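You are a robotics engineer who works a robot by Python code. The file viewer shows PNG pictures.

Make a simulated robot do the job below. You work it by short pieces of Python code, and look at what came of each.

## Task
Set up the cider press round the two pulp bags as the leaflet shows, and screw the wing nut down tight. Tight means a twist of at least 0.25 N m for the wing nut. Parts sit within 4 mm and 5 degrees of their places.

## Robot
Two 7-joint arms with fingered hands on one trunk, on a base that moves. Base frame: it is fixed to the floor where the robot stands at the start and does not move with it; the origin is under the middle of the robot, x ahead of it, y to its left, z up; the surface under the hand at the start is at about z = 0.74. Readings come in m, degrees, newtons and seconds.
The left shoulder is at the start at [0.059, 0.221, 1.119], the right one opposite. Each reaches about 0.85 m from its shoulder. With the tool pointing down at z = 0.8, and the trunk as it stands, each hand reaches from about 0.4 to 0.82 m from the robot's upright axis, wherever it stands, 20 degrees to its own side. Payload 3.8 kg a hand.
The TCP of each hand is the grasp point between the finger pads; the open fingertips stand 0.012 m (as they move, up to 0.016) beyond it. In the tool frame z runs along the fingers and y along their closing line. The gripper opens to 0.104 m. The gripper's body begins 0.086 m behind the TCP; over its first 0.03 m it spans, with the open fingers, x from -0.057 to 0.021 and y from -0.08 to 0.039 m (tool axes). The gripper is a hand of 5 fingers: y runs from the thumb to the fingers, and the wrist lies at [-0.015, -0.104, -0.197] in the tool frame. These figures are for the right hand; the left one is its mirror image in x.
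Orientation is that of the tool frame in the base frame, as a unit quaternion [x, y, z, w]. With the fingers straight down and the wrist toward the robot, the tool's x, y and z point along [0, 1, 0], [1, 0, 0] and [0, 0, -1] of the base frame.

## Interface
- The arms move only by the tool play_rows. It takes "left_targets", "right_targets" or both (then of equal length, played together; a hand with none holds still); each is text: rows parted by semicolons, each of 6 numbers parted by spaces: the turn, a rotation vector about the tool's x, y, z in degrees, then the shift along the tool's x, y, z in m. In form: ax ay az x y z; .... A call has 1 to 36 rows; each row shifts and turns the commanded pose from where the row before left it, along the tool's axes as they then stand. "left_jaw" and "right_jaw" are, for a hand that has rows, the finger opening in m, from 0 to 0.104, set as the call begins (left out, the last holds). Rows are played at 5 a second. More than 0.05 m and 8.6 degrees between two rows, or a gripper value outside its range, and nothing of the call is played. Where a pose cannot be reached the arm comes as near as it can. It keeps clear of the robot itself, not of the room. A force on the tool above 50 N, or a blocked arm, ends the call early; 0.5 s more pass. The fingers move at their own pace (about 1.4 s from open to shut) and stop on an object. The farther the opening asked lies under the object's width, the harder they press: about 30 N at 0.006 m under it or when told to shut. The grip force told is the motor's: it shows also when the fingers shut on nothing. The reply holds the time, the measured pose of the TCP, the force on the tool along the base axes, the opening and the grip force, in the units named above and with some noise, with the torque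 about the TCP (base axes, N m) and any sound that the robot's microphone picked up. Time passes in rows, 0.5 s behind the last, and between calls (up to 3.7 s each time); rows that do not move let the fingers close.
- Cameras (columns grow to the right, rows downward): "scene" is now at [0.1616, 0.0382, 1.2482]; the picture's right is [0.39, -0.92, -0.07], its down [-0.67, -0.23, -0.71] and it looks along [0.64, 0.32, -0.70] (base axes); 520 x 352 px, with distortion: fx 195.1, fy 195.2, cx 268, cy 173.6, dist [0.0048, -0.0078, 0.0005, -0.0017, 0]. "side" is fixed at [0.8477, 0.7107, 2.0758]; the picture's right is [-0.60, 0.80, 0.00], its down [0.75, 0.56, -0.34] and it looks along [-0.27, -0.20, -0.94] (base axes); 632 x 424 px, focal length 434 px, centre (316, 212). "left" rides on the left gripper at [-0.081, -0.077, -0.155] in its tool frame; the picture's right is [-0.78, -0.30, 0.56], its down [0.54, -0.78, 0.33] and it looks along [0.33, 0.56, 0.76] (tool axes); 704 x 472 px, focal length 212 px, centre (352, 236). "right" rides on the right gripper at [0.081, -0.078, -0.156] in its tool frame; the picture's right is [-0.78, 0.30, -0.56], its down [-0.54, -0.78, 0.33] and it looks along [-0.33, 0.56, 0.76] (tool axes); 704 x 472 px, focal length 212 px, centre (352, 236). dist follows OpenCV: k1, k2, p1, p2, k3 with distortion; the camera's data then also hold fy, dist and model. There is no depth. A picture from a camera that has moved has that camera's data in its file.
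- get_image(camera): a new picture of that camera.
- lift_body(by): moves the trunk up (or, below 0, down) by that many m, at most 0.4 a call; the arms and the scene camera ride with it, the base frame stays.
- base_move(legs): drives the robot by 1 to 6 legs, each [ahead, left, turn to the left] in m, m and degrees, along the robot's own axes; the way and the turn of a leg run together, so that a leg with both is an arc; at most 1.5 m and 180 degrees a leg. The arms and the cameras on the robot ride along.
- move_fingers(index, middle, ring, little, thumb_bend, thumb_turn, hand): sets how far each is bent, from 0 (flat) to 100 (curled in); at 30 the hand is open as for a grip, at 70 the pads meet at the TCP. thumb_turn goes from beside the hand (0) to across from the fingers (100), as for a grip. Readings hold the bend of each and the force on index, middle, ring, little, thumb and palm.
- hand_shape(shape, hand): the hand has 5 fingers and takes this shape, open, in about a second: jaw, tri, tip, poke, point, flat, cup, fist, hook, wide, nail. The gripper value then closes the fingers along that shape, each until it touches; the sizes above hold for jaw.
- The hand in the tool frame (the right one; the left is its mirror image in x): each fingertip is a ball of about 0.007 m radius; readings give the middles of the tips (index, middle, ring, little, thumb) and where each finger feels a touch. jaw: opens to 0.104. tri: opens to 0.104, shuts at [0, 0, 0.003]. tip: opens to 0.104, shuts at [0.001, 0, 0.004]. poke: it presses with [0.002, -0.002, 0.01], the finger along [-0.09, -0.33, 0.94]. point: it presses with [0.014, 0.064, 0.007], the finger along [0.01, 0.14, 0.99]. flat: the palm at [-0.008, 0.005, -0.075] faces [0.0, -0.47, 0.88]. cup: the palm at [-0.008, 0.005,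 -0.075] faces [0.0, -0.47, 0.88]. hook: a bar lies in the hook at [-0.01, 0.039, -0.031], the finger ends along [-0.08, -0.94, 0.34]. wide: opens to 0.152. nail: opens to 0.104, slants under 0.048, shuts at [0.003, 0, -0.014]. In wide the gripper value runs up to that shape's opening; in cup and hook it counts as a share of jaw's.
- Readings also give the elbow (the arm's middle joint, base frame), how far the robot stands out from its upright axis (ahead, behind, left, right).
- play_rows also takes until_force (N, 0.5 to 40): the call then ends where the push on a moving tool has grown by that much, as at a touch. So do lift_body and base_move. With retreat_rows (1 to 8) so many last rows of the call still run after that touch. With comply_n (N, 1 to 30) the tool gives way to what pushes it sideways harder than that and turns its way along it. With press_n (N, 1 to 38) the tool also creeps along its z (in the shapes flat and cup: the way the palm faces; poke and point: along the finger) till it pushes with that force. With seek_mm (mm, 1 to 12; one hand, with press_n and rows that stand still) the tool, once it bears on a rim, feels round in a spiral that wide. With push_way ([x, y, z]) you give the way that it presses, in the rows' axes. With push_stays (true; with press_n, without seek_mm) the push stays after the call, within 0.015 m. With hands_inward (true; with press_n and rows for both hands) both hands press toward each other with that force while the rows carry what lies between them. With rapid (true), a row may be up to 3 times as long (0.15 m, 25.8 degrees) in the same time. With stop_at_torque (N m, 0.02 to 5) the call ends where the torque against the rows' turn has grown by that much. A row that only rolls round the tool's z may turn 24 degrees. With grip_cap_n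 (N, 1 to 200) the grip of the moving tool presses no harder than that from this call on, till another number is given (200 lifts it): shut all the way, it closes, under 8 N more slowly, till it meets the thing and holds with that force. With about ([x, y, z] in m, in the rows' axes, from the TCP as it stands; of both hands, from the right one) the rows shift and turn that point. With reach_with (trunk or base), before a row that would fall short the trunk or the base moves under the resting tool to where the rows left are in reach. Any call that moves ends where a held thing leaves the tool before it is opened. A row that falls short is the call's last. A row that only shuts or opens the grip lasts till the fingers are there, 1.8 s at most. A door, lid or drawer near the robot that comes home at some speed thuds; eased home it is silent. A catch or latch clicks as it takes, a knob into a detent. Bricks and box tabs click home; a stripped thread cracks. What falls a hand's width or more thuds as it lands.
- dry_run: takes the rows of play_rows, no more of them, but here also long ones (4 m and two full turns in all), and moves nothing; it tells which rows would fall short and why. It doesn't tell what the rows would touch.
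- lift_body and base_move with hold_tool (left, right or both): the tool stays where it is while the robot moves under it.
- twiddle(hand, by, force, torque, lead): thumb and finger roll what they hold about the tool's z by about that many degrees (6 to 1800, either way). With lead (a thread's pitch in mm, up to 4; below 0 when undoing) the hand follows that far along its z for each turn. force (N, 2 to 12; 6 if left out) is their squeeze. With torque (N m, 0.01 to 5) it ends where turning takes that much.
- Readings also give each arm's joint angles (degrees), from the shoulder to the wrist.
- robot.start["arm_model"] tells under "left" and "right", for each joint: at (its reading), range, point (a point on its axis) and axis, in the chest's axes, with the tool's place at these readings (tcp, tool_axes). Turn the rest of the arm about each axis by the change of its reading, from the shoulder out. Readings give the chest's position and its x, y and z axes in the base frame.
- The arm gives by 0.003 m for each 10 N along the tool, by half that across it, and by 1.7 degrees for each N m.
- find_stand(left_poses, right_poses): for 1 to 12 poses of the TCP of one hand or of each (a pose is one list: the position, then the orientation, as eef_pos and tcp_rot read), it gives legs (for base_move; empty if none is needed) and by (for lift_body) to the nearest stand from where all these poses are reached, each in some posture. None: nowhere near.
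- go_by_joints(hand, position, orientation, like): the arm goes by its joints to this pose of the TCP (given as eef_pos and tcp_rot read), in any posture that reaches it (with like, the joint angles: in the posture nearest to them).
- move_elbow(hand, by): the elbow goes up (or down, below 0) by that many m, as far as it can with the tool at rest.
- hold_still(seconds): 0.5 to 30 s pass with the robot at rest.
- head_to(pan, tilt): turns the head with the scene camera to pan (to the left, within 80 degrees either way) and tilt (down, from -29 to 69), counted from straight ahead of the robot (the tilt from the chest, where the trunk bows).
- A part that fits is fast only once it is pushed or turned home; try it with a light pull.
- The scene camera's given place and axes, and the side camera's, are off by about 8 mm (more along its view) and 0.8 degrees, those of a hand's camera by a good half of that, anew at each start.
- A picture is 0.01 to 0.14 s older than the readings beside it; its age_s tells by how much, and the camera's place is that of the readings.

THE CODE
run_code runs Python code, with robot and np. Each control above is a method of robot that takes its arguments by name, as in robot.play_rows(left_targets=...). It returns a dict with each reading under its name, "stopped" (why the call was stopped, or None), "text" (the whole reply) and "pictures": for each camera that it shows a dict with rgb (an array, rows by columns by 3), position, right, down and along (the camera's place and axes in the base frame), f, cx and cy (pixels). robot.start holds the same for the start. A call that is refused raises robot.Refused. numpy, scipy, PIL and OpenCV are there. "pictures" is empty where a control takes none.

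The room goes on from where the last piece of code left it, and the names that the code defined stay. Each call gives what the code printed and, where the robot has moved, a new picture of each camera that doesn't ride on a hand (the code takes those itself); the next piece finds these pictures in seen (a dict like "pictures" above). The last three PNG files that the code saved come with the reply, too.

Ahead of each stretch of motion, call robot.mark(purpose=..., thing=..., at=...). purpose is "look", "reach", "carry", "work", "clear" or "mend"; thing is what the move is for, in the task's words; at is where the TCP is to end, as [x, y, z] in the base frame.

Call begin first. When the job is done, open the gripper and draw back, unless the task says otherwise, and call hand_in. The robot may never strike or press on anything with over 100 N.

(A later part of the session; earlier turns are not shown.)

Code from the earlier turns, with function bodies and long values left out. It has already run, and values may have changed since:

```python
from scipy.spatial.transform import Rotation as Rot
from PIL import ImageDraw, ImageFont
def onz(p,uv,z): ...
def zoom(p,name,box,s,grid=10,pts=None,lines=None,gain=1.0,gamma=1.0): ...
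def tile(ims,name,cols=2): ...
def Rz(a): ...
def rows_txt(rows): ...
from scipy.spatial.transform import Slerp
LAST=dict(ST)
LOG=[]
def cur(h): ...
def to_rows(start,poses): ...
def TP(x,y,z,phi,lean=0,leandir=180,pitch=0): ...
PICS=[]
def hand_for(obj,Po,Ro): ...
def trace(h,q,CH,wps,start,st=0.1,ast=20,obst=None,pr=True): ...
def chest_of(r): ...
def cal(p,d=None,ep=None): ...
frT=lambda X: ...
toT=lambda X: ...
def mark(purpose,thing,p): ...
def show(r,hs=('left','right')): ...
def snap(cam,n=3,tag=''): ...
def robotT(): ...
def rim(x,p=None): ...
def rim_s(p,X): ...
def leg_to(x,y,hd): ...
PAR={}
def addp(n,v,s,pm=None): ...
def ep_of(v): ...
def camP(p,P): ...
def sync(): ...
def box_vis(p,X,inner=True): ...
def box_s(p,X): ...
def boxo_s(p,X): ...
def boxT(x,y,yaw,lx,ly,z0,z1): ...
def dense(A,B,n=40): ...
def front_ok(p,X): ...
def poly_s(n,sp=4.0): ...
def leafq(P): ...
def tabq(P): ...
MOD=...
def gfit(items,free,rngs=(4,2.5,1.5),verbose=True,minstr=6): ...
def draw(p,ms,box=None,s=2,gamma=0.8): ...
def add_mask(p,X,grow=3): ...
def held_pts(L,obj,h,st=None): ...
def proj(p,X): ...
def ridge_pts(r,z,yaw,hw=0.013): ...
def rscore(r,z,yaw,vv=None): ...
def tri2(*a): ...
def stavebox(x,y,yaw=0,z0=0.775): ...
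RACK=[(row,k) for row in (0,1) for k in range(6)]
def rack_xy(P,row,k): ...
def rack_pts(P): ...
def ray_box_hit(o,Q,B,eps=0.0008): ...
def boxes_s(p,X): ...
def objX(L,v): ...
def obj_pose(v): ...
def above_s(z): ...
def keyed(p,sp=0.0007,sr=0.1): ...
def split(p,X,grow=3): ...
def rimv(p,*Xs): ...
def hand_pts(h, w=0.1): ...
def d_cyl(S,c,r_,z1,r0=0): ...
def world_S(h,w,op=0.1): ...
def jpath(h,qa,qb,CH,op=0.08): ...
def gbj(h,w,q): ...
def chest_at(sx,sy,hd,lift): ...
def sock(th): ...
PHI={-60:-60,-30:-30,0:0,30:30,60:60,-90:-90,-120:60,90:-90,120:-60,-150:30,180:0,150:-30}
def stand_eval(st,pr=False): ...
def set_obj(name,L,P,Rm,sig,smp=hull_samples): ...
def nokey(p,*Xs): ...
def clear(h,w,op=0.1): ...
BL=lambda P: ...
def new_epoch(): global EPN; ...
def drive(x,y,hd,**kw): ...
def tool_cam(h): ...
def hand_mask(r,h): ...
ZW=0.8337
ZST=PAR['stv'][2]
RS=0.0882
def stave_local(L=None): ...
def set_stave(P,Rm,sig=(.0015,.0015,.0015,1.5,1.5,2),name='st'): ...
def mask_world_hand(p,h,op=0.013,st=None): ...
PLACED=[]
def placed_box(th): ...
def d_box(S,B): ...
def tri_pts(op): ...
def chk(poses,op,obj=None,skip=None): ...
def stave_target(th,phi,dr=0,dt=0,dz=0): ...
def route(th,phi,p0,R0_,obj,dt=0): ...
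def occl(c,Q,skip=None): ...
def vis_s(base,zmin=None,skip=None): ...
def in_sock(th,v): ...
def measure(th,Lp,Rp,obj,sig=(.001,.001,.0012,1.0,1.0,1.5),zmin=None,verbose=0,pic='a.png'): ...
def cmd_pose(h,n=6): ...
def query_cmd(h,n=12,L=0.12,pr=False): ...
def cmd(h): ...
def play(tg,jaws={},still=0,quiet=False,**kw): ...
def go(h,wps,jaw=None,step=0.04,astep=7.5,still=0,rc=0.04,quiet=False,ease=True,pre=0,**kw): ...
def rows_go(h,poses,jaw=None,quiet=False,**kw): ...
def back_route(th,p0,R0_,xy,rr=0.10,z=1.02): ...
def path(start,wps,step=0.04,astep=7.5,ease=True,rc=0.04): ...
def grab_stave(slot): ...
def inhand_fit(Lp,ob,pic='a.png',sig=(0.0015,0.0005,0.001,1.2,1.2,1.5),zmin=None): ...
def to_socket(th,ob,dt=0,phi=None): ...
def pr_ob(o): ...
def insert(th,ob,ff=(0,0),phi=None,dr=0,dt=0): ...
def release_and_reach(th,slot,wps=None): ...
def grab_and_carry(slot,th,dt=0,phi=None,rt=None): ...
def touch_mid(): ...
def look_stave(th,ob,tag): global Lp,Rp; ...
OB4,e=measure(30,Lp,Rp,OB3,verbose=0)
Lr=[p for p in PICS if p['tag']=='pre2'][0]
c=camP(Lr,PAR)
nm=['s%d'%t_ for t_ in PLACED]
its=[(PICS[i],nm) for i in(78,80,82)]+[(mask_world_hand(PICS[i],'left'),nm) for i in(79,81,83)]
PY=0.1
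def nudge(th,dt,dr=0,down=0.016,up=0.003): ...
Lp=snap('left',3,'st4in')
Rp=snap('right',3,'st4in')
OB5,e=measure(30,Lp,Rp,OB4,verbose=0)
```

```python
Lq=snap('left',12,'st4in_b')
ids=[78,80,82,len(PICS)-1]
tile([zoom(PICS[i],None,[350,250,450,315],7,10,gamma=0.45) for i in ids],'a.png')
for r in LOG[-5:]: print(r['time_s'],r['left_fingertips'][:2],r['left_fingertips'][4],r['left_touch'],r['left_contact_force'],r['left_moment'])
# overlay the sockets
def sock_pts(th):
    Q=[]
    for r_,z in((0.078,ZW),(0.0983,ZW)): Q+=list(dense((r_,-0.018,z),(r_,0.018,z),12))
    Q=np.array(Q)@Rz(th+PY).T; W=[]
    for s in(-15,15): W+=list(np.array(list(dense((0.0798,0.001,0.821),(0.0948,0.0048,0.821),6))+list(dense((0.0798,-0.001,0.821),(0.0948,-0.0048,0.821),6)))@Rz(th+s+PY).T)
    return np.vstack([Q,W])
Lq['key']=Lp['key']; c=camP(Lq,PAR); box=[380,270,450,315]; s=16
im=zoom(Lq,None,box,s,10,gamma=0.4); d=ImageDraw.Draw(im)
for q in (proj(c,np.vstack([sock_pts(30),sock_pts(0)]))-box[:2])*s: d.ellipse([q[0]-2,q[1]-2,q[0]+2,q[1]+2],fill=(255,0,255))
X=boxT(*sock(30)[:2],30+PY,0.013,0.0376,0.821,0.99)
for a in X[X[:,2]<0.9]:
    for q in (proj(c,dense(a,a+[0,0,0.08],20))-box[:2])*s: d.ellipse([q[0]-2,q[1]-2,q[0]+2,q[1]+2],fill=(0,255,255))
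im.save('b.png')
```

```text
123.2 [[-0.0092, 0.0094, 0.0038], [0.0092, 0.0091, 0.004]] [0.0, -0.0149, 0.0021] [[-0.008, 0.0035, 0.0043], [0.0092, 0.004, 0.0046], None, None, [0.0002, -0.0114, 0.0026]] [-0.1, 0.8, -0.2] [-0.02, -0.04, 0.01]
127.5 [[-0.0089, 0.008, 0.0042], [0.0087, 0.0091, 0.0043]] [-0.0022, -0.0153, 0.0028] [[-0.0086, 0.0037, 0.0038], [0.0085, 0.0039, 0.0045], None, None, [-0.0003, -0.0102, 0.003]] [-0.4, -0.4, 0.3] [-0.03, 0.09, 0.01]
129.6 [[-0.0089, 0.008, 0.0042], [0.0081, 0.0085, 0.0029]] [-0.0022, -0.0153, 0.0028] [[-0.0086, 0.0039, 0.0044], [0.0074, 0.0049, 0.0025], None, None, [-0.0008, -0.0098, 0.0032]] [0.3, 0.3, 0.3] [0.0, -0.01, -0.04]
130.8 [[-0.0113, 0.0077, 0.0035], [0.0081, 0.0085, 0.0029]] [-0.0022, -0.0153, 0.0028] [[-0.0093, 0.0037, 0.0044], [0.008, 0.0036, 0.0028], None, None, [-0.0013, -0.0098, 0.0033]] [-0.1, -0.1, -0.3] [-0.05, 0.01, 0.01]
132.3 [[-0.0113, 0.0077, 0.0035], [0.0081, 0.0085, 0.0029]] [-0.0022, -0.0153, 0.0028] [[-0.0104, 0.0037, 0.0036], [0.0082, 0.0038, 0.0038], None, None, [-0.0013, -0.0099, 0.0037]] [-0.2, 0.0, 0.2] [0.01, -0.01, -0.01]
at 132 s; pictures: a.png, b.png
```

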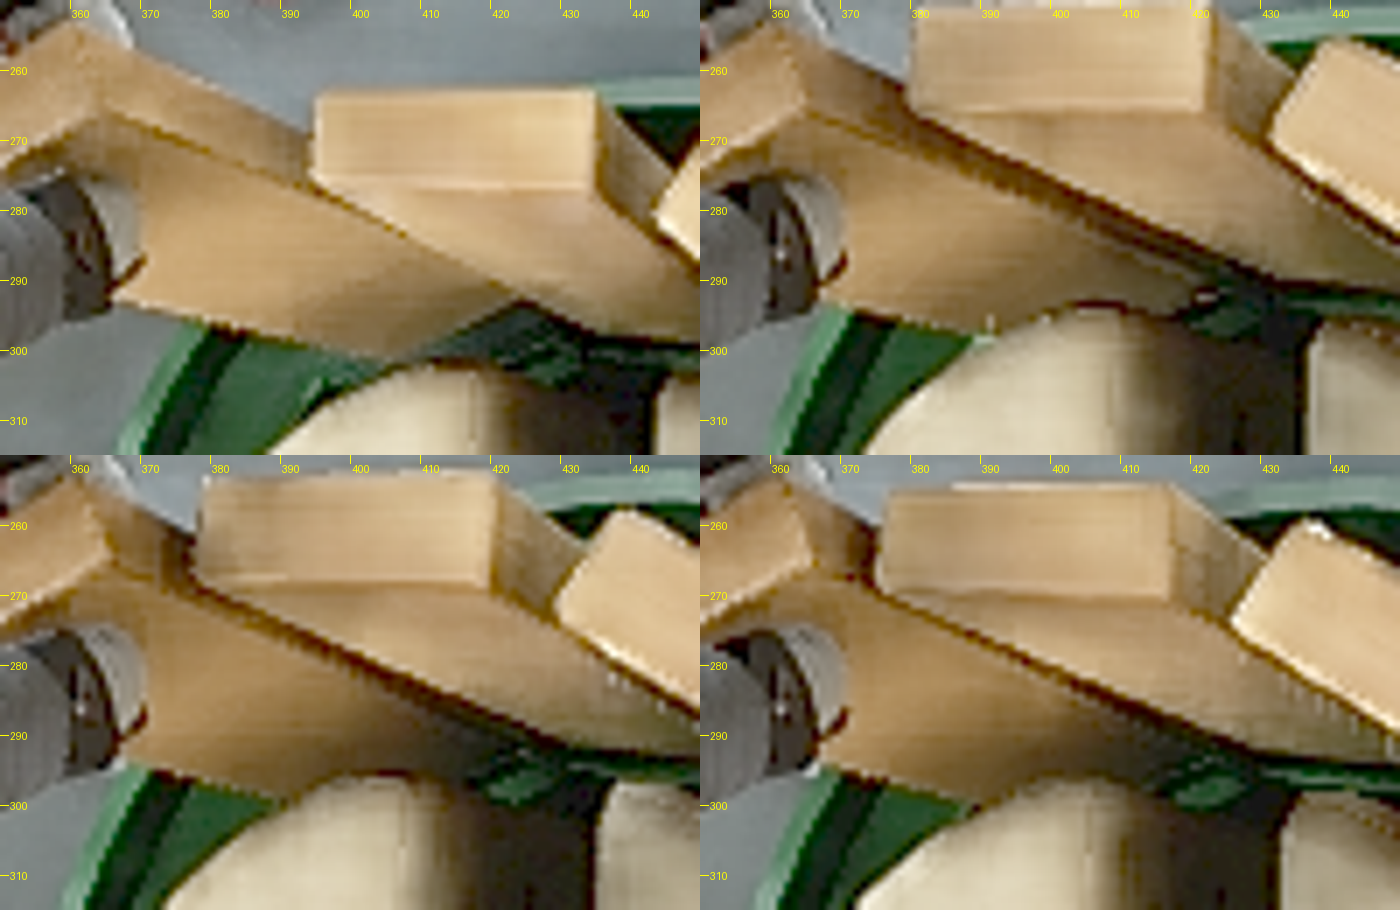

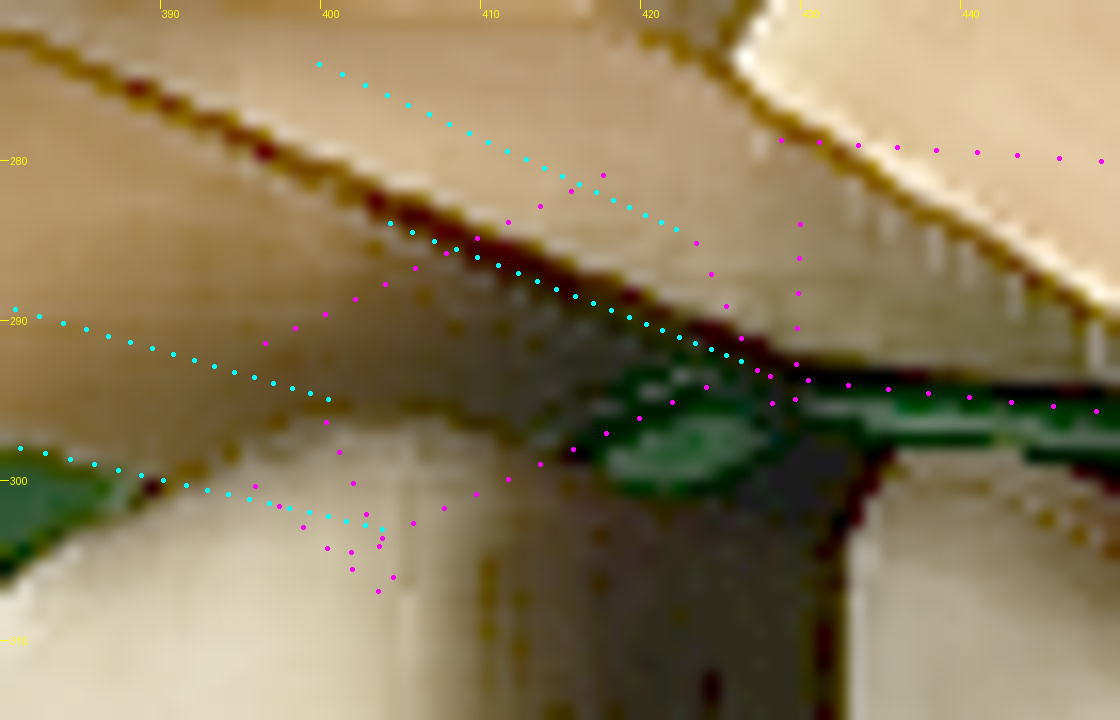

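```python
ZWG,ZFL=0.8207,0.808
def st_pose(th,phi,dr,dt,z,tilt):
    A=Rz(th+PY); M=A@Rot.from_rotvec([-np.radians(tilt),0,0]).as_matrix()@A.T; Rm=M@Rz(phi+PY)
    foot=A@np.array([RS+dr,dt,z]); return foot+Rm@[0,0,0.17],Rm
def insert2(th,ob,side,phi=None,al=7,ff=(0,0),first=None,off=0.0025):
    phi=PHI[th] if phi is None else phi; s=side
    K=[(0,-s*off,ZWG+0.008,s*al),(0,-s*off,ZWG+0.003,s*al),(0,-s*off,ZWG-0.001,s*al),(0,0,ZWG-0.0013,s*al),(0,s*0.0022,ZWG-0.0013,s*al),
       (0,s*0.0015,ZWG-0.004,s*al*0.8),(0,s*0.0005,ZWG-0.007,s*al*0.45),(0,0,ZWG-0.010,s*al*0.1),(0,0,ZFL-0.0005,0),(0,0,ZFL-0.003,0)]
    W=[hand_for(ob,*st_pose(th,phi,*k)) for k in K]; W=[(p-np.r_[ff,0],R) for p,R in W]
    st=cmd('left'); ps=(first or [])+path(first[-1] if first else st,W[:1],0.006,2.5,ease=False,rc=0.001)+W[1:]
    print('clear',chk(ps,0.01,ob),len(ps))
    r=rows_go('left',ps,until_force=4)
    p,R=cur('left'); f=p+R@(ob[0]+ob[1]@[0,0,-0.17]); b=Rz(th+PY).T@f
    print('foot dr,dt,dz',((b-[RS,0,ZFL])*1e3).round(1))
    return b[2]-ZFL
def ob_from(top,foot,ob):
    u0=ob[1][:,2]; u=(np.array(top)-foot); u/=np.linalg.norm(u); v=np.cross(u0,u)
    return np.array(top,float),Rot.from_rotvec(v).as_matrix()@ob[1]
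OB6=ob_from([0.002,-0.0012,-0.0127],np.array([0.0028,-0.0054,0.1573]),OB5); pr_ob(OB6)
st=cmd('left'); first=[(st[0]+[0,0,0.005],st[1]),(st[0]+[0,0,0.008],st[1])]
h=insert2(30,OB6,+1,first=first)
Lp=snap('left',3,'st4in'); Rp=snap('right',3,'st4in')
OB7,e=measure(30,Lp,Rp,OB6,verbose=0); pr_ob(OB7)
```

```text
in hand top [ 0.002  -0.0012 -0.0127] foot [ 0.0028 -0.0054  0.1572]
clear [ 0.017  0.009 -0.029  0.004  0.211  0.209] 15
STOPPED: stopped in row 12 (left hand): the force on the tool changed by as much as was asked; the commanded pose now lies on the row's line, as far along as the tool got
left T [0.0696 0.0583 0.9756] phi 32.0 z [ 0.076 -0.084 -0.994] F [0.8 1.5 2.9] M [ 0.01 -0.05 -0.04] w 0.0075 g 15.1
   q [51.5, 24.2, -64.9, 76.4, 17.3, -76.9, 87.1] ff [7.2, 7.9, 0.0, 0.1, 14.8, 0.1] bend [68.0, 69.0, 100.0, 100.0, 64.0, 100.0] elbow [-0.281  0.258  1.199]
t 135.3 | left joints allow a turn about the tool's z of: [120.0, -60.0] / stopped in row 12 (left hand): the force on the tool changed by as much as was asked; the commanded pose now lies on the row's line, as far along as the tool got
foot dr,dt,dz [-0.5  0.7 10.9]
prior  [-1.5  1.4  6.8  0.1  6.1 -0. ] L corr mm [-0.8  0.2 -0.8]
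fitted [ 0.7 -1.8  7.1 -0.6  7.2  0.5] (dr,dt,dz mm; tilt r,t; yaw)
in hand top [ 0.0028 -0.0019 -0.0119] foot [ 0.0004 -0.0043  0.1581]
at 135 s; pictures: scene, side, a.png
```

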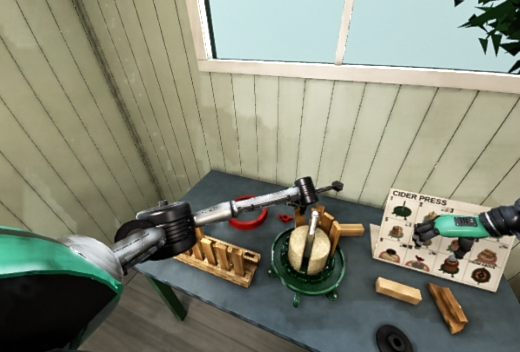

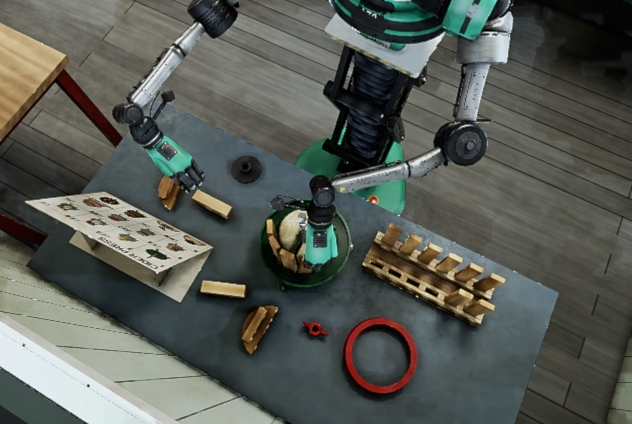

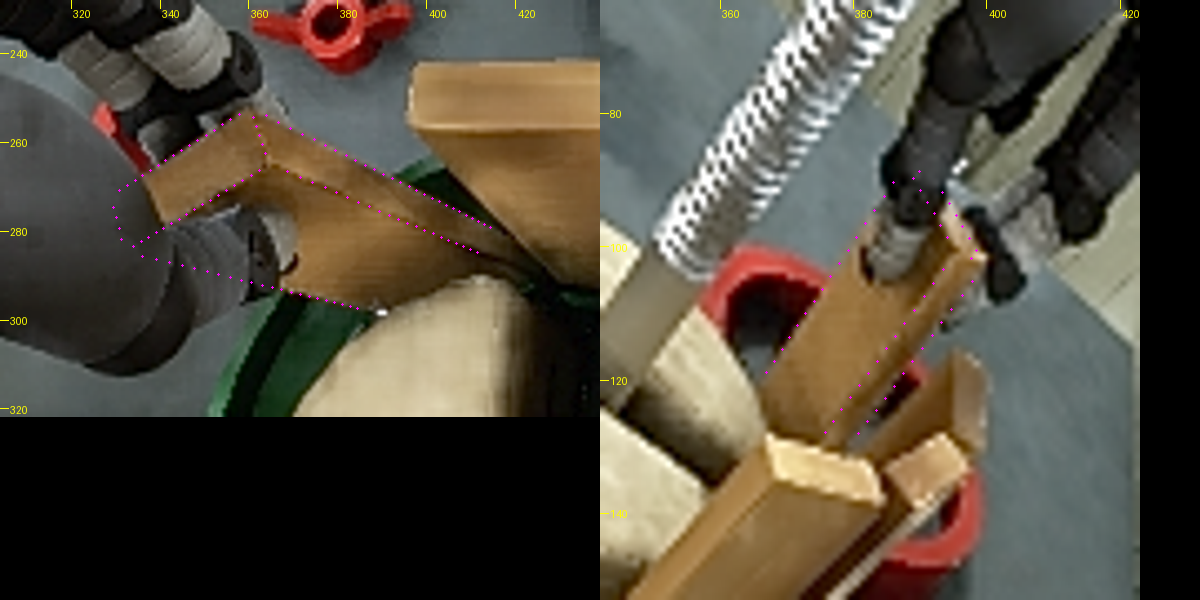

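```python
th=30
query_cmd('left',pr=True)
p,R=cmd('left'); tv=Rz(th+PY)@np.array([0,1,0]); pm=cur('left')[0]
p0=p.copy(); p0[2]=pm[2]+0.0028
r=rows_go('left',[(p0,R),(p0+0.0012*tv,R),(p0+0.0035*tv,R)])
print('moved',((cur('left')[0]-pm)@np.array([tv,Rz(th+PY)[:,0],[0,0,1]]).T*1e3).round(1))
Lp=snap('left',6,'st4sh'); Rp=snap('right',3,'st4sh')
OB8,e=measure(30,Lp,Rp,OB7,verbose=0); pr_ob(OB8)
```

```text
cmd left 12 [0.0698 0.059  0.9738] meas-cmd mm [-0.2 -0.7  1.8] deg [-0.51 -0.2   0.02] res 0.12
left T [0.0681 0.0599 0.9794] phi 31.8 z [ 0.071 -0.076 -0.995] F [ 0.4 -0.3 -1.2] M [-0.02 -0.07 -0.01] w 0.0074 g 14.7
   q [51.6, 24.7, -64.8, 77.2, 17.4, -77.7, 86.6] ff [6.9, 6.9, 0.1, 0.0, 13.8, 0.0] bend [68.0, 69.0, 100.0, 100.0, 64.0, 100.0] elbow [-0.279  0.26   1.2  ]
t 136.2 | left joints allow a turn about the tool's z of: [130.0, -60.0]
   err mm [ 0.  -2.1  1. ] deg [-0.06  0.04 -0.22]
moved [ 2.2 -0.5  3.8]
prior  [-0.3  1.4 10.8 -0.5  6.7  0.4] L corr mm [ 0.  -0.4  0.2]
fitted [ 1.4  0.2 11.2 -1.   7.3  0.6] (dr,dt,dz mm; tilt r,t; yaw)
in hand top [ 0.0031 -0.0019 -0.0121] foot [-0.0013 -0.0031  0.1578]
at 136 s; pictures: scene, side, a.png
```

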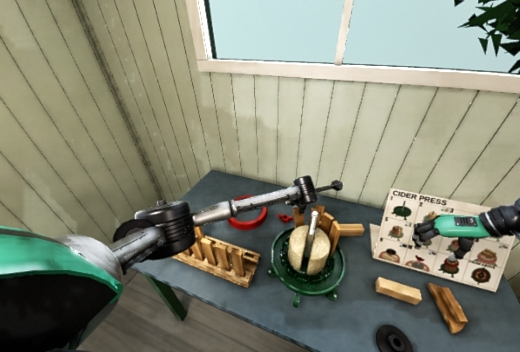

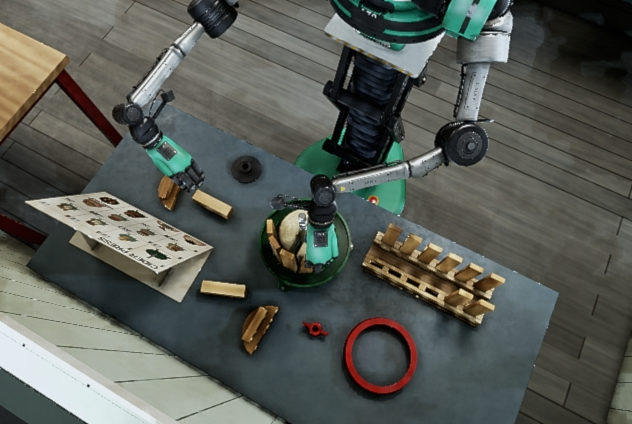

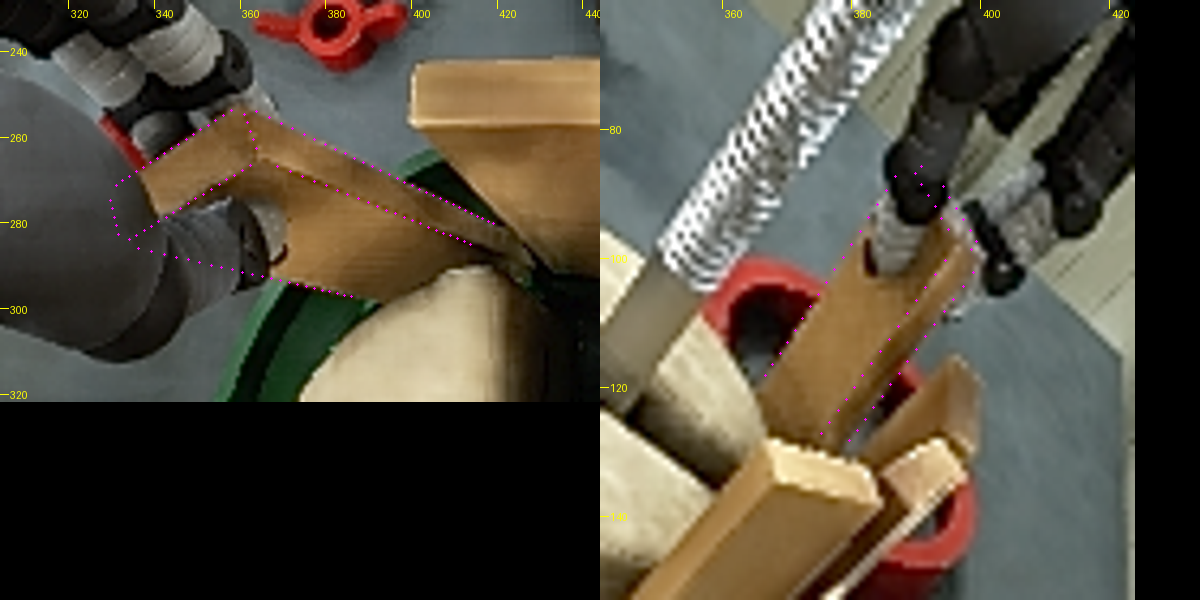

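```python
ob=ob_from([0.0028,-0.0017,-0.0127],np.array([-0.0011,-0.0033,0.1573]),OB8)
st=cmd('left'); f0=st[0]+st[1]@(ob[0]+ob[1]@[0,0,-0.17]); b=Rz(30+PY).T@f0-[RS,0,0]; print('cmd foot',b)
ps=[(st[0]-[0,0,0.003],st[1]),(st[0]-[0,0,0.006],st[1])]
K=[(b[0]*0.7,b[1],ZWG-0.007,5.5),(b[0]*0.4,b[1]*0.6,ZWG-0.009,3),(0,0.0005,ZWG-0.0105,0.5),(0,0.0003,ZFL-0.0005,0),(0,0.0003,ZFL-0.003,0)]
ps+=[hand_for(ob,*st_pose(30,30,*k)) for k in K]
print(np.array([p for p,R in ps]))
r=rows_go('left',ps,until_force=4)
p,R=cur('left'); f=p+R@(ob[0]+ob[1]@[0,0,-0.17]); print(((Rz(30+PY).T@f-[RS,0,ZFL])*1e3).round(1))
Lp=snap('left',4,'st4in'); Rp=snap('right',3,'st4in')
OB9,e=measure(30,Lp,Rp,ob,verbose=0); pr_ob(OB9)
```

```text
cmd foot [0.0025 0.0024 0.8221]
[[0.0681 0.062  0.9754]
 [0.0681 0.062  0.9724]
 [0.0719 0.059  0.9705]
 [0.0752 0.0519 0.9689]
 [0.0782 0.0446 0.9675]
 [0.079  0.0433 0.9648]
 [0.079  0.0433 0.9623]]
STOPPED: stopped in row 7 (left hand): the force on the tool changed by as much as was asked; the commanded pose now lies on the row's line, as far along as the tool got
left T [0.0789 0.0423 0.9663] phi 31.0 z [-0.004  0.027 -1.   ] F [-0.8  0.2  0. ] M [-0.02 -0.04 -0.03] w 0.0075 g 15.0
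   q [55.4, 15.4, -66.9, 63.9, 17.4, -79.6, 81.5] ff [7.1, 7.1, 0.1, 0.0, 14.1, 0.1] bend [68.0, 69.0, 100.0, 100.0, 64.0, 100.0] elbow [-0.263  0.215  1.208]
t 138.5 | left joints allow a turn about the tool's z of: [110.0, -40.0] / stopped in row 7 (left hand): the force on the tool changed by as much as was asked; the commanded pose now lies on the row's line, as far along as the tool got
[-0.4 -0.2  1. ]
prior  [-0.7 -0.1 -3.6  0.  -0.1 -0. ] L corr mm [-0.1  0.3 -1.2]
fitted [-0.5  0.5 -3.   0.2 -0.3 -0.3] (dr,dt,dz mm; tilt r,t; yaw)
in hand top [ 0.003  -0.0009 -0.0119] foot [-0.0004 -0.0034  0.158 ]
at 139 s; pictures: scene, side, a.png
```

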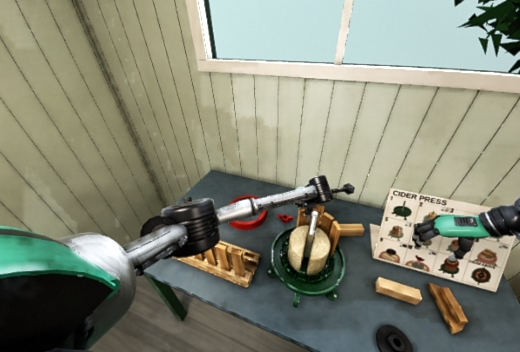

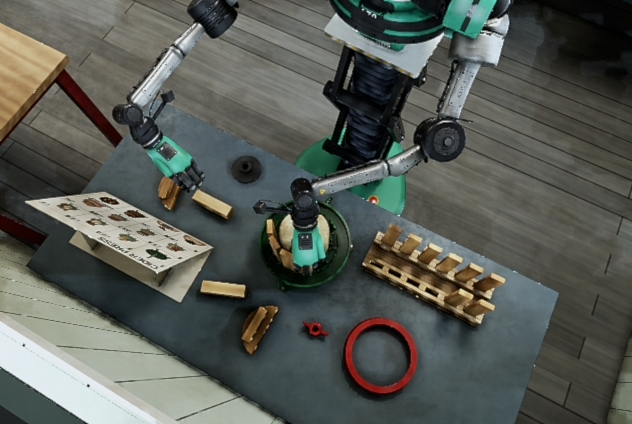

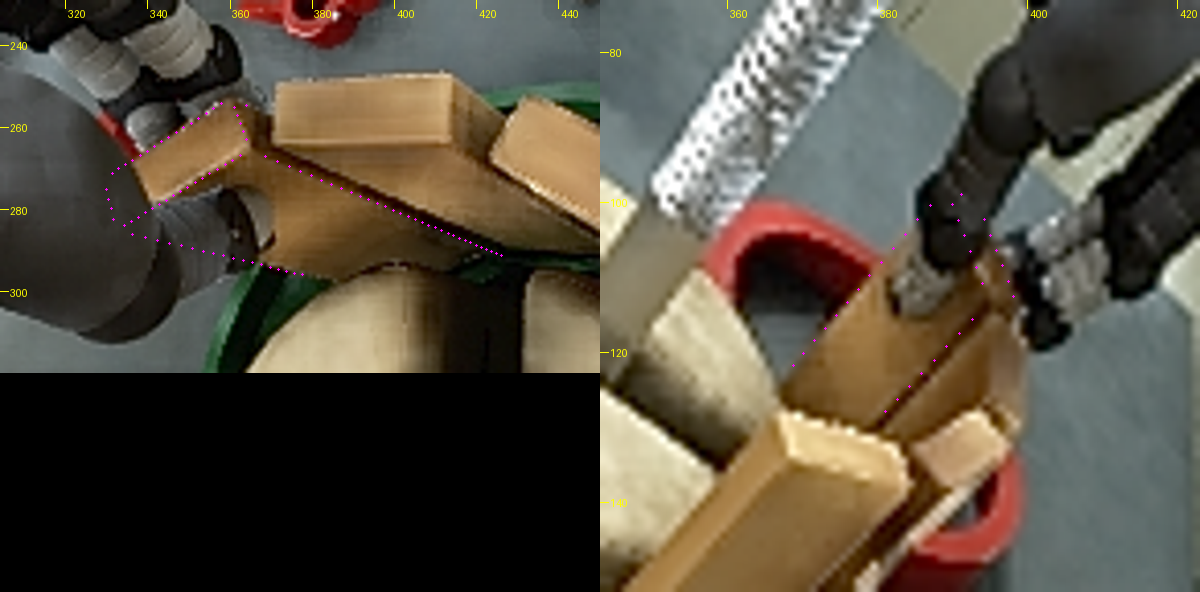

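```python
SIDE={60:1,-90:-1,-120:-1,90:1,120:1,-150:-1,150:1,180:0}; AL=8
def route(th,phi,p0,R0_,obj,dt=0):
    s=SIDE[th]; a0=np.degrees(np.arctan2(p0[1],p0[0])); a1=th+PY
    if th<-75: a1+=360
    pre=hand_for(obj,*st_pose(th,phi,0.002,s*0.002,0.847,s*AL))
    A=Rz(th+PY); last=pre[0]+A@[0.03,s*0.004,0.012]; a1+=np.degrees(np.arctan2(*(A.T@last)[[1,0]]))
    d=np.hypot(*p0[:2]); ta=np.degrees(np.arccos(min(1,0.14/d))); sg=np.sign(a1-a0); angs=[]
    if abs(a1-a0)>ta+10:
        b=a0+sg*ta; n=max(1,int(np.ceil(abs(a1-b)/25))); angs=list(np.linspace(b,a1,n+1))[:-1]
    P=[Rz(a)@np.array([0.14,0,1.025]) for a in angs]+[last]
    L=np.cumsum([np.linalg.norm(b-a) for a,b in zip([p0]+P[:-1],P)]); sl=Slerp([0,1],Rot.from_matrix([R0_,pre[1]]))
    return [(q,sl(l/L[-1]).as_matrix()) for q,l in zip(P,L)]+[pre]
def insert2(th,ob,phi=None,ff=(0,0),first=None,off=0.0025,al=None):
    phi=PHI[th] if phi is None else phi; s=SIDE[th]; al=al or AL
    K=[(0,-s*off,0.8365,s*al),(0,-s*off,0.8315,s*al),(0,-s*off,0.8265,s*al),(0,-s*off,0.8222,s*al),(0,s*0.001,0.8212,s*al),(0,s*0.0035,0.821,s*al),(0,s*0.0035,0.8195,s*al),
       (0,s*0.003,0.8155,s*al*0.85),(0,s*0.0015,0.8125,s*al*0.5),(0,s*0.0005,0.8102,s*al*0.12),(0,0,ZFL-0.0005,0),(0,0,ZFL-0.0025,0)]
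    W=[hand_for(ob,*st_pose(th,phi,*k)) for k in K]; W=[(p-np.r_[ff,0],R) for p,R in W]
    st=cmd('left'); ps=(first or [])+path(first[-1] if first else st,W[:1],0.006,2.5,ease=False,rc=0.001)+W[1:]
    print('clear',chk(ps,0.01,ob),len(ps))
    r=rows_go('left',ps,until_force=4)
    p,R=cur('left'); f=p+R@(ob[0]+ob[1]@[0,0,-0.17]); b=Rz(th+PY).T@f
    print('foot dr,dt,dz',((b-[RS,0,ZFL])*1e3).round(1))
    return b[2]-ZFL
def look_stave(th,ob,tag):
    global Lp,Rp
    Lp=snap('left',4,tag); Rp=snap('right',3,tag)
    a=ob[0].copy(); a[1]+=touch_mid()-(ob[0]+ob[1]@[0,0,-0.016])[1]
    o1,x=inhand_fit(Lp,(a,ob[1]),pic=None,sig=(0.002,0.0006,0.0007,2,2,2))
    o2,e=measure(th,Lp,Rp,o1,sig=(.001,.001,.0012,0.7,0.7,1.5))
    o2=(o2[0]+o2[1][:,2]*(o2[0][2]-ob[0][2]),o2[1]); pr_ob(o2)
    return o2
# plan check for all remaining staves
q=np.radians(LAST['left_joint angles']); CH=chest_of(LAST); PL0=list(PLACED); RK0=list(RACK); PLACED.append(30)
ORDER=[(60,(1,4)),(-90,(1,5)),(-120,(0,0)),(90,(0,1)),(120,(0,2)),(-150,(0,3)),(150,(0,4)),(180,(0,5))]
ob0=(np.array([0.001,0,-0.013]),np.array([[0,1,0],[1,0,0],[0,0,-1.]])); st=cmd('left'); thp=30
for th,slot in ORDER:
    xy=rack_xy(PAR,*slot); wps=back_route(thp,*st,xy); g=TP(xy[0],xy[1],ZST-0.013,0); wps+=[g]
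    c1=chk(path(st,wps,0.03,7.5,rc=0.025)[3:-4],0.036); t1=trace('left',q,CH,wps,st,pr=False); q=t1[0]; RACK.remove(slot)
    up=np.r_[xy,1.0]; wps=[(up,g[1])]+route(th,PHI[th],up,g[1],ob0)+[hand_for(ob0,*st_pose(th,PHI[th],0,0,0.821,SIDE[th]*AL)),hand_for(ob0,*st_pose(th,PHI[th],0,0,ZFL,0))]
    c2=chk(path(g,wps,0.02,7.5,rc=0.015),0.01,ob0); t2=trace('left',q,CH,wps,g,pr=False); q=t2[0]; st=wps[-1]; thp=th; PLACED.append(th)
    print(th,slot,'back',c1,t1[1:],'\n    carry',c2,t2[1:],np.degrees(q).round())
PLACED[:]=PL0; RACK[:]=RK0
```

```text
60 (1, 4) back [0.065 0.085 0.162 0.036 0.056 0.274] (np.float64(0.0), 32, np.float64(0.16)) 
    carry [ 0.023  0.01  -0.026  0.006  0.021  0.248] (np.float64(0.0), 17, np.float64(0.106)) [ 54.  15. -65.  64.  17. -96. 105.]
-90 (1, 5) back [0.081 0.09  0.163 0.025 0.056 0.305] (np.float64(0.0), 17, np.float64(0.162)) 
    carry [ 0.023  0.01  -0.026  0.006  0.009  0.14 ] (np.float64(0.0), 21, np.float64(0.106)) [ 56.  12. -62.  53.  84. -64. -61.]
-120 (0, 0) back [0.036 0.087 0.153 0.032 0.057 0.176] (np.float64(0.0), 19, np.float64(0.163)) 
    carry [ 0.039  0.01  -0.026  0.006  0.021  0.097] (np.float64(0.0174), 0, np.float64(0.214)) [  36.  -13.  -44.   64.  -21. -107.  100.]
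90 (0, 1) back [0.043 0.091 0.164 0.042 0.059 0.166] (np.float64(0.0), 0, np.float64(0.246)) 
    carry [ 0.039  0.01  -0.026  0.006  0.021  0.338] (np.float64(0.0), 21, np.float64(0.219)) [ 46.  30. -45.  64.  85. -75. -73.]
120 (0, 2) back [0.077 0.088 0.162 0.018 0.051 0.375] (np.float64(0.0), 29, np.float64(0.267)) 
    carry [ 0.039  0.01  -0.026  0.006  0.021  0.321] (np.float64(0.0), 23, np.float64(0.219)) [ 33.  44. -46.  94.  69. -56. -28.]
-150 (0, 3) back [0.086 0.092 0.163 0.024 0.054 0.381] (np.float64(0.0), 31, np.float64(0.279)) 
    carry [ 0.039  0.01  -0.026  0.006  0.021  0.164] (np.float64(0.0), 11, np.float64(0.219)) [  35.   13.  -62.   94.   -0. -101.   89.]
150 (0, 4) back [0.047 0.091 0.168 0.028 0.057 0.235] (np.float64(0.0), 8, np.float64(0.252)) 
    carry [ 0.039  0.01  -0.026  0.006  0.021  0.287] (np.float64(0.0), 16, np.float64(0.219)) [ 30.  45. -54. 110.  33. -57.  29.]
180 (0, 5) back [0.079 0.089 0.164 0.02  0.059 0.368] (np.float64(0.0), 24, np.float64(0.274)) 
    carry [ 0.04   0.01  -0.026  0.006  1.     0.262] (np.float64(0.0), 15, np.float64(0.219)) [ 35.  34. -64. 110.  12. -80.  69.]
at 139 s; pictures: scene, side
```

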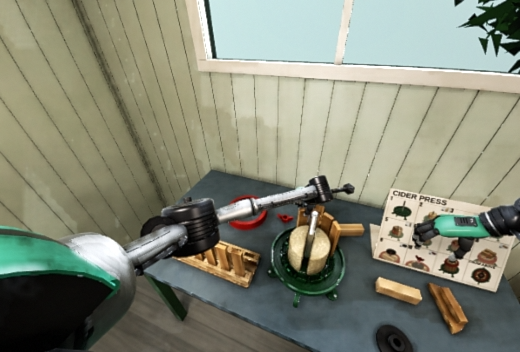

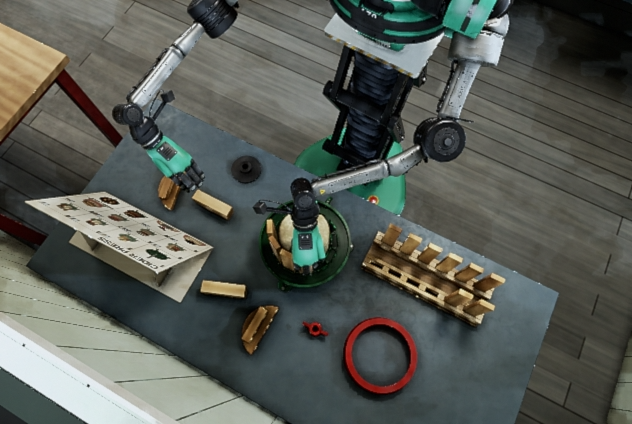

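```python
PHI[-120]=-120
release_and_reach(30,(1,4))
OB=grab_and_carry((1,4),60)
OB2=look_stave(60,OB,'st5pre')
```

```text
clear [0.045 0.082 0.162 0.02  0.031 0.247] (np.float64(0.0), 32, np.float64(0.16))
left T [-0.0513  0.4576  0.9038] phi 0.3 z [-0.003  0.    -1.   ] F [-0.6 -0.9  0.5] M [ 0.05 -0.04  0.03] w 0.0354 g 0.1
   q [29.4, 74.6, -60.3, 74.6, 82.2, -20.9, 2.2] ff [0.0, 0.0, 0.0, 0.0, 0.1, 0.1] bend [57.0, 57.0, 95.0, 96.0, 57.0, 100.0] elbow [-0.433  0.448  1.278]
t 144.2 | left joints allow a turn about the tool's z of: [0.0, 0.0]
   err mm [-1.3 -1.  -0.5] deg [0.01 0.16 0.35]
grip w 0.0105 g 14.8 F [-0.8, -0.6, -0.4] ob [ 0.001   0.0011 -0.0138]
clear [0.043 0.012 0.011 0.009 0.019 0.277] ik [  47.   24.  -59.   85.   12. -100.  110.] (np.float64(0.0), 15, np.float64(0.152)) rows 16
left T [0.0252 0.0865 1.0025] phi 60.6 z [ 0.141 -0.062 -0.988] F [ 0.5 -0.7 -1. ] M [ 0.03 -0.    0.02] w 0.0099 g 14.9
   q [48.8, 24.9, -61.4, 85.2, 14.1, -100.1, 111.1] ff [6.7, 6.7, 0.0, 0.1, 13.5, 0.0] bend [67.0, 68.0, 100.0, 100.0, 65.0, 100.0] elbow [-0.287  0.261  1.191]
t 149.3 | left joints allow a turn about the tool's z of: [100.0, -90.0]
   err mm [ 0.6 -2.1  0.6] deg [ 0.25  0.2  -0.01]
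fit [ 0.0004  0.001  -0.0005  0.0323 -0.8026 -0.1112  0.17  ] 
 sd [0.0003 0.0003 0.0006 0.2853 0.2165 0.5108 0.0007] 
 res [(116, 0.2)]
in hand top [ 0.0013  0.0013 -0.0142] foot [ 0.0022 -0.0013  0.1558] ymid -0.001275
prior  [ 0.2  0.6 35.9 -0.   8.4  0.1] L corr mm [-0.6  0.1 -1. ]
fitted [ 1.   1.2 35.3 -0.2  8.4  0.4] (dr,dt,dz mm; tilt r,t; yaw)
in hand top [ 0.0028  0.0014 -0.0138] foot [ 0.004  -0.0009  0.1562]
at 149 s; pictures: scene, side, a.png
```

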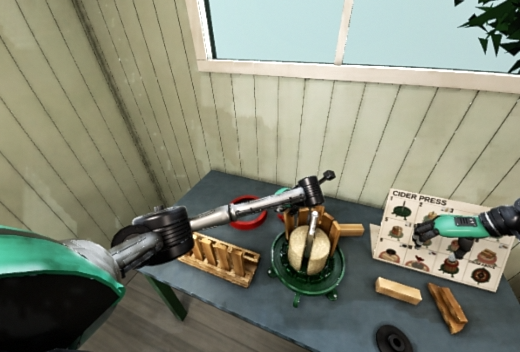

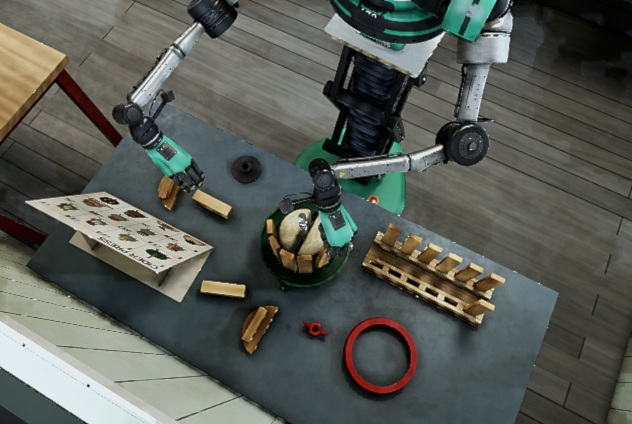

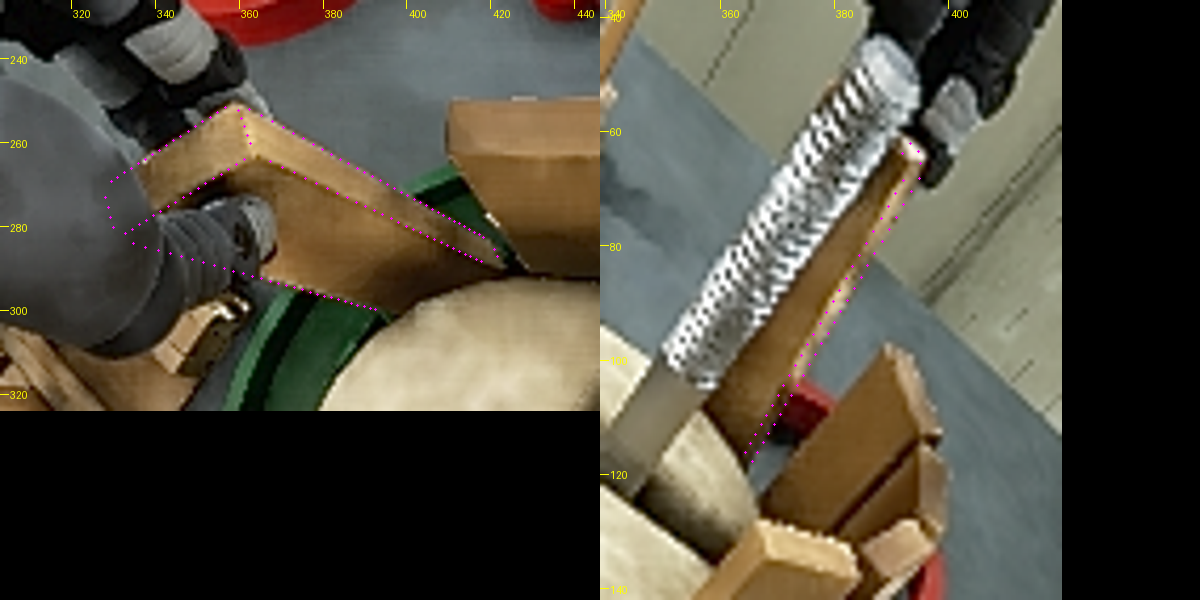

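```python
h=insert2(60,OB2,ff=(0.0001,-0.0008))
Lp=snap('left',3,'st5in'); Rp=snap('right',3,'st5in')
OB3,e=measure(60,Lp,Rp,OB2,verbose=0); pr_ob(OB3)
```

```text
clear [ 0.018  0.01  -0.028  0.005  0.156  0.244] 13
STOPPED: stopped in row 13 (left hand): the force on the tool changed by as much as was asked; the commanded pose now lies on the row's line, as far along as the tool got
left T [0.0463 0.0732 0.9652] phi 60.2 z [ 0.02   0.008 -1.   ] F [-0.6  0.4  1.9] M [-0.01  0.02 -0.01] w 0.01 g 14.9
   q [53.6, 14.1, -64.4, 64.2, 15.4, -96.7, 105.3] ff [7.0, 7.5, 0.1, 0.0, 14.2, 0.0] bend [67.0, 68.0, 100.0, 100.0, 65.0, 100.0] elbow [-0.267  0.205  1.199]
t 153.1 | left joints allow a turn about the tool's z of: [160.0, -30.0] / stopped in row 13 (left hand): the force on the tool changed by as much as was asked; the commanded pose now lies on the row's line, as far along as the tool got
foot dr,dt,dz [ 0.  -1.7  0.9]
prior  [-1.  -3.  -2.9 -0.1  0.4  0.2] L corr mm [ 0.5 -0.8 -0.3]
fitted [-1.3 -0.4 -2.8  0.1 -0.2 -1.3] (dr,dt,dz mm; tilt r,t; yaw)
in hand top [ 0.0023  0.0008 -0.0133] foot [ 0.0053 -0.0022  0.1566]
at 153 s; pictures: scene, side, a.png
```

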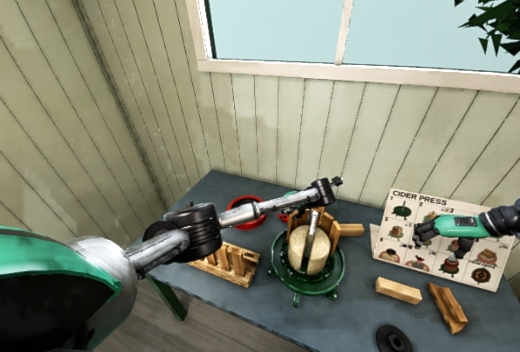

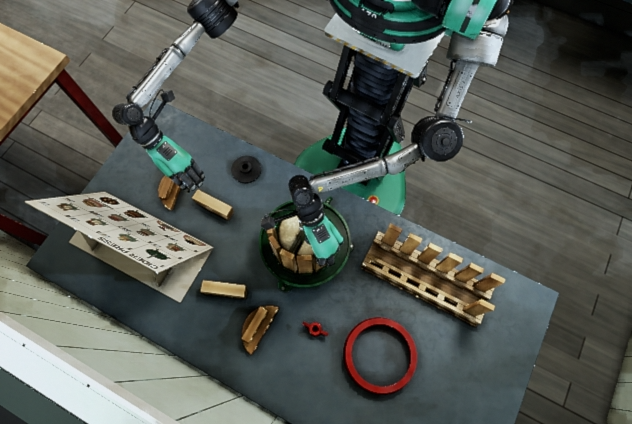

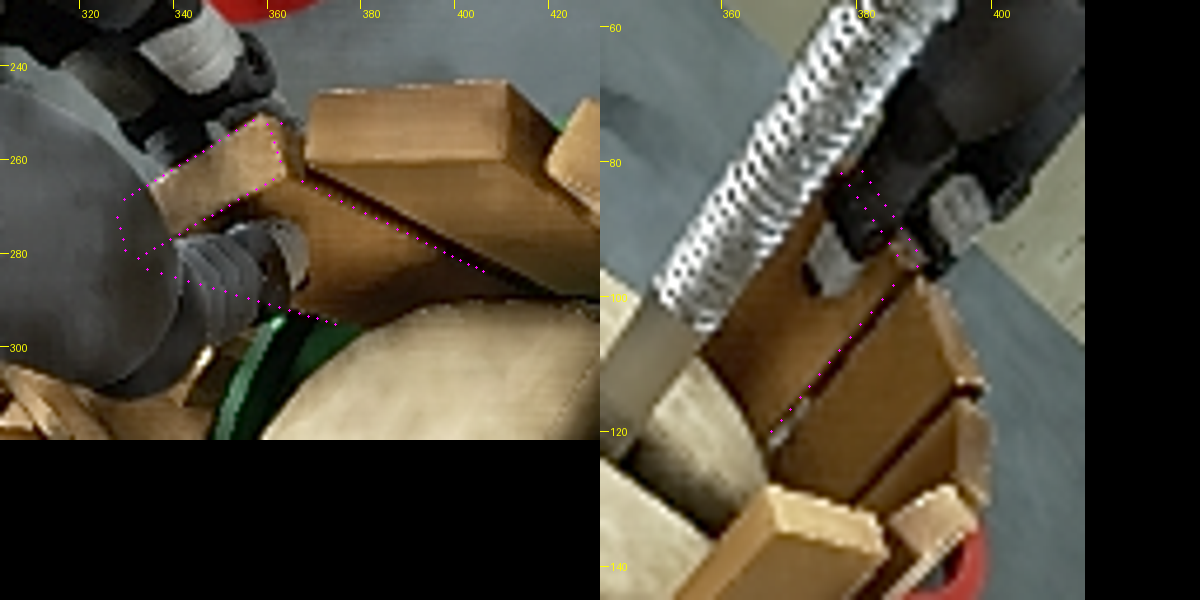

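```python
for j in robot.start['arm_model']['left']['joints'] if 'joints' in robot.start['arm_model']['left'] else []: print(j.get('range'))
def dryp(h,ps,st=None):
    rows=to_rows(st or cmd(h),ps); out=robot.dry_run(**{h+'_targets':rows_txt(rows[:36])})['text']; return out.split('\n'+h+' fingertips')[0]
st=cmd('left'); xy=rack_xy(PAR,1,5); wps=back_route(60,*st,xy); g=TP(xy[0],xy[1]-0.0007,ZST-0.013,0); wps+=[g]
up=np.r_[xy,1.0]; w2=[(up,g[1])]+route(-90,-90,up,g[1],ob0)
print(dryp('left',wps+w2))
trace('left',np.radians(LAST['left_joint angles']),chest_of(LAST),wps+w2,cur('left'),pr=True)[1:]
```

```text
every row is in reach
[ 55.  28. -65.  81.  22. -99. 100.] 0.0 16 el [-0.27  0.28  1.22] wr [-0.04  0.04  1.21] 0.16
[ 51.  48. -65.  95.  27. -85.  90.] 0.0 30 el [-0.32  0.37  1.23] wr [-0.07  0.15  1.2 ] 0.224
[ 46.  66. -62. 100.  34. -66.  75.] 0.0 44 el [-0.38  0.42  1.27] wr [-0.1   0.27  1.2 ] 0.319
[ 41.  79. -62.  96.  48. -44.  54.] 0.0 48 el [-0.43  0.45  1.31] wr [-0.13  0.38  1.2 ] 0.425
[ 38.  83. -63.  81.  82. -28.   9.] 0.0 63 el [-0.45  0.46  1.32] wr [-0.15  0.49  1.18] 0.527
[ 30.  75. -57.  65. 105. -26. -24.] 0.0 59 el [-0.43  0.45  1.28] wr [-0.15  0.53  1.13] 0.56
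[ 31.  83. -54.  75. 101. -29. -16.] 0.0 63 el [-0.45  0.46  1.32] wr [-0.16  0.53  1.18] 0.564
[ 29.  89. -54.  91.  94. -27. -10.] 0.0 53 el [-0.46  0.46  1.34] wr [-0.17  0.47  1.2 ] 0.516
[ 28.  90. -54. 105.  83. -27.  -4.] 0.0 39 el [-0.47  0.47  1.35] wr [-0.18  0.39  1.2 ] 0.454
[ 28.  85. -53. 115.  71. -31.   1.] 0.0 29 el [-0.46  0.46  1.33] wr [-0.19  0.31  1.21] 0.395
[ 30.  76. -52. 121.  63. -40.   1.] 0.0 23 el [-0.43  0.45  1.29] wr [-0.19  0.24  1.21] 0.34
[ 34.  62. -55. 123.  57. -51.  -2.] 0.0 21 el [-0.39  0.41  1.24] wr [-0.19  0.15  1.22] 0.293
[ 40.  45. -60. 117.  55. -58.  -8.] 0.0 27 el [-0.34  0.35  1.2 ] wr [-0.18  0.07  1.22] 0.249
[ 50.  28. -64.  97.  64. -60. -25.] 0.0 47 el [-0.29  0.28  1.2 ] wr [-0.11  0.    1.22] 0.195
[ 54.  22. -64.  77.  76. -60. -49.] 0.0 45 el [-0.27  0.25  1.21] wr [-0.04  0.01  1.2 ] 0.147
at 153 s; pictures: scene, side
```

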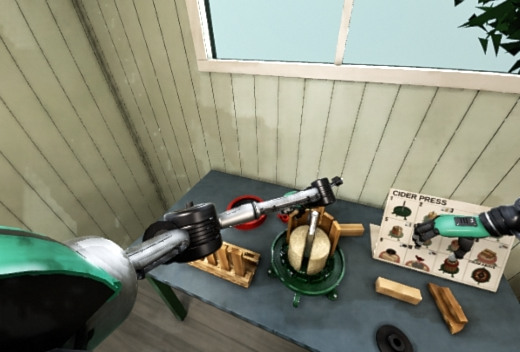

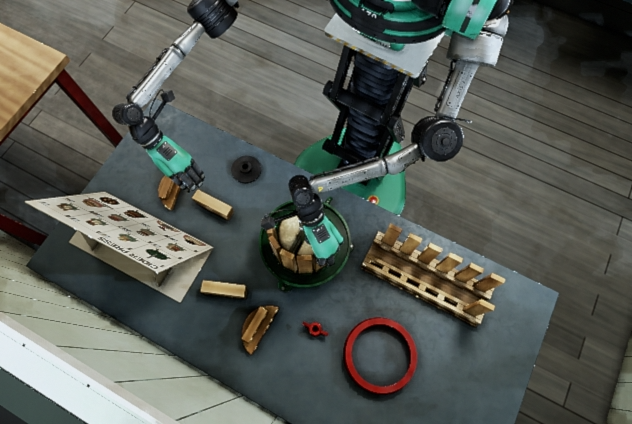

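```python
def route_via(via):
    def rt(th,phi,p0,R0_,obj,dt=0):
        w=route(th,phi,via[-1],R0_,obj); P=list(via)+[a[0] for a in w[:-1]]
        L=np.cumsum([np.linalg.norm(b-a) for a,b in zip([p0]+P[:-1],P)]); sl=Slerp([0,1],Rot.from_matrix([R0_,w[-1][1]]))
        return [(q,sl(l/L[-1]).as_matrix()) for q,l in zip(P,L)]+[w[-1]]
    return rt
release_and_reach(60,(1,5))
OB=grab_and_carry((1,5),-90,rt=route_via([np.array([-0.065,0.19,1.02])]))
OB2=look_stave(-90,OB,'st6pre')
```

```text
clear [0.051 0.083 0.163 0.017 0.03  0.276] (np.float64(0.0), 16, np.float64(0.16))
left T [-0.0505  0.5188  0.9047] phi 0.3 z [-0.    -0.006 -1.   ] F [-0.1 -0.7  0. ] M [0.   0.   0.03] w 0.0363 g 0.1
   q [29.1, 71.5, -56.3, 60.1, 107.8, -24.9, -28.6] ff [0.0, 0.0, 0.0, 0.0, 0.0, 0.0] bend [56.0, 57.0, 95.0, 96.0, 55.0, 100.0] elbow [-0.423  0.44   1.27 ]
t 158.9 | left joints allow a turn about the tool's z of: [30.0, 0.0]
   err mm [-0.4  0.4  0.4] deg [-0.32  0.03  0.27]
grip w 0.0108 g 15.0 F [0.3, -0.3, -1.0] ob [ 0.0002  0.0008 -0.012 ]
clear [0.045 0.012 0.011 0.009 0.048 0.141] ik [ 54.  22. -64.  75.  79. -60. -50.] (np.float64(0.0), 23, np.float64(0.146)) rows 25
left T [-0.0249 -0.0891  1.0032] phi -89.6 z [ 0.115 -0.017 -0.993] F [ 0.1  0.3 -0.4] M [-0.02 -0.01  0.02] w 0.008 g 15.4
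   q [55.8, 22.8, -65.5, 76.1, 80.0, -58.9, -49.0] ff [6.6, 6.8, 0.1, 0.1, 13.2, 0.0] bend [70.0, 70.0, 100.0, 100.0, 64.0, 100.0] elbow [-0.269  0.25   1.212]
t 165.9 | left joints allow a turn about the tool's z of: [60.0, -170.0]
   err mm [-0.8  0.3 -0.3] deg [-0.1   0.05  0.25]
fit [ 0.0026 -0.0013  0.0007 -1.7263 -1.0096  1.4996  0.17  ] 
 sd [0.0003 0.0003 0.0006 0.1901 0.1731 0.5011 0.0007] 
 res [(116, 0.18)]
in hand top [ 0.0029 -0.0043 -0.0111] foot [ 0.0039 -0.0017  0.1588] ymid -0.004075
prior  [ 1.6 -3.1 34.1 -1.8 -6.8 -1.6] L corr mm [ 0.3  0.3 -0.3]
fitted [ 0.3 -4.3 34.9 -1.6 -6.7 -1.8] (dr,dt,dz mm; tilt r,t; yaw)
in hand top [ 0.0022 -0.0051 -0.0119] foot [ 0.0026 -0.0032  0.158 ]
at 166 s; pictures: scene, side, a.png
```

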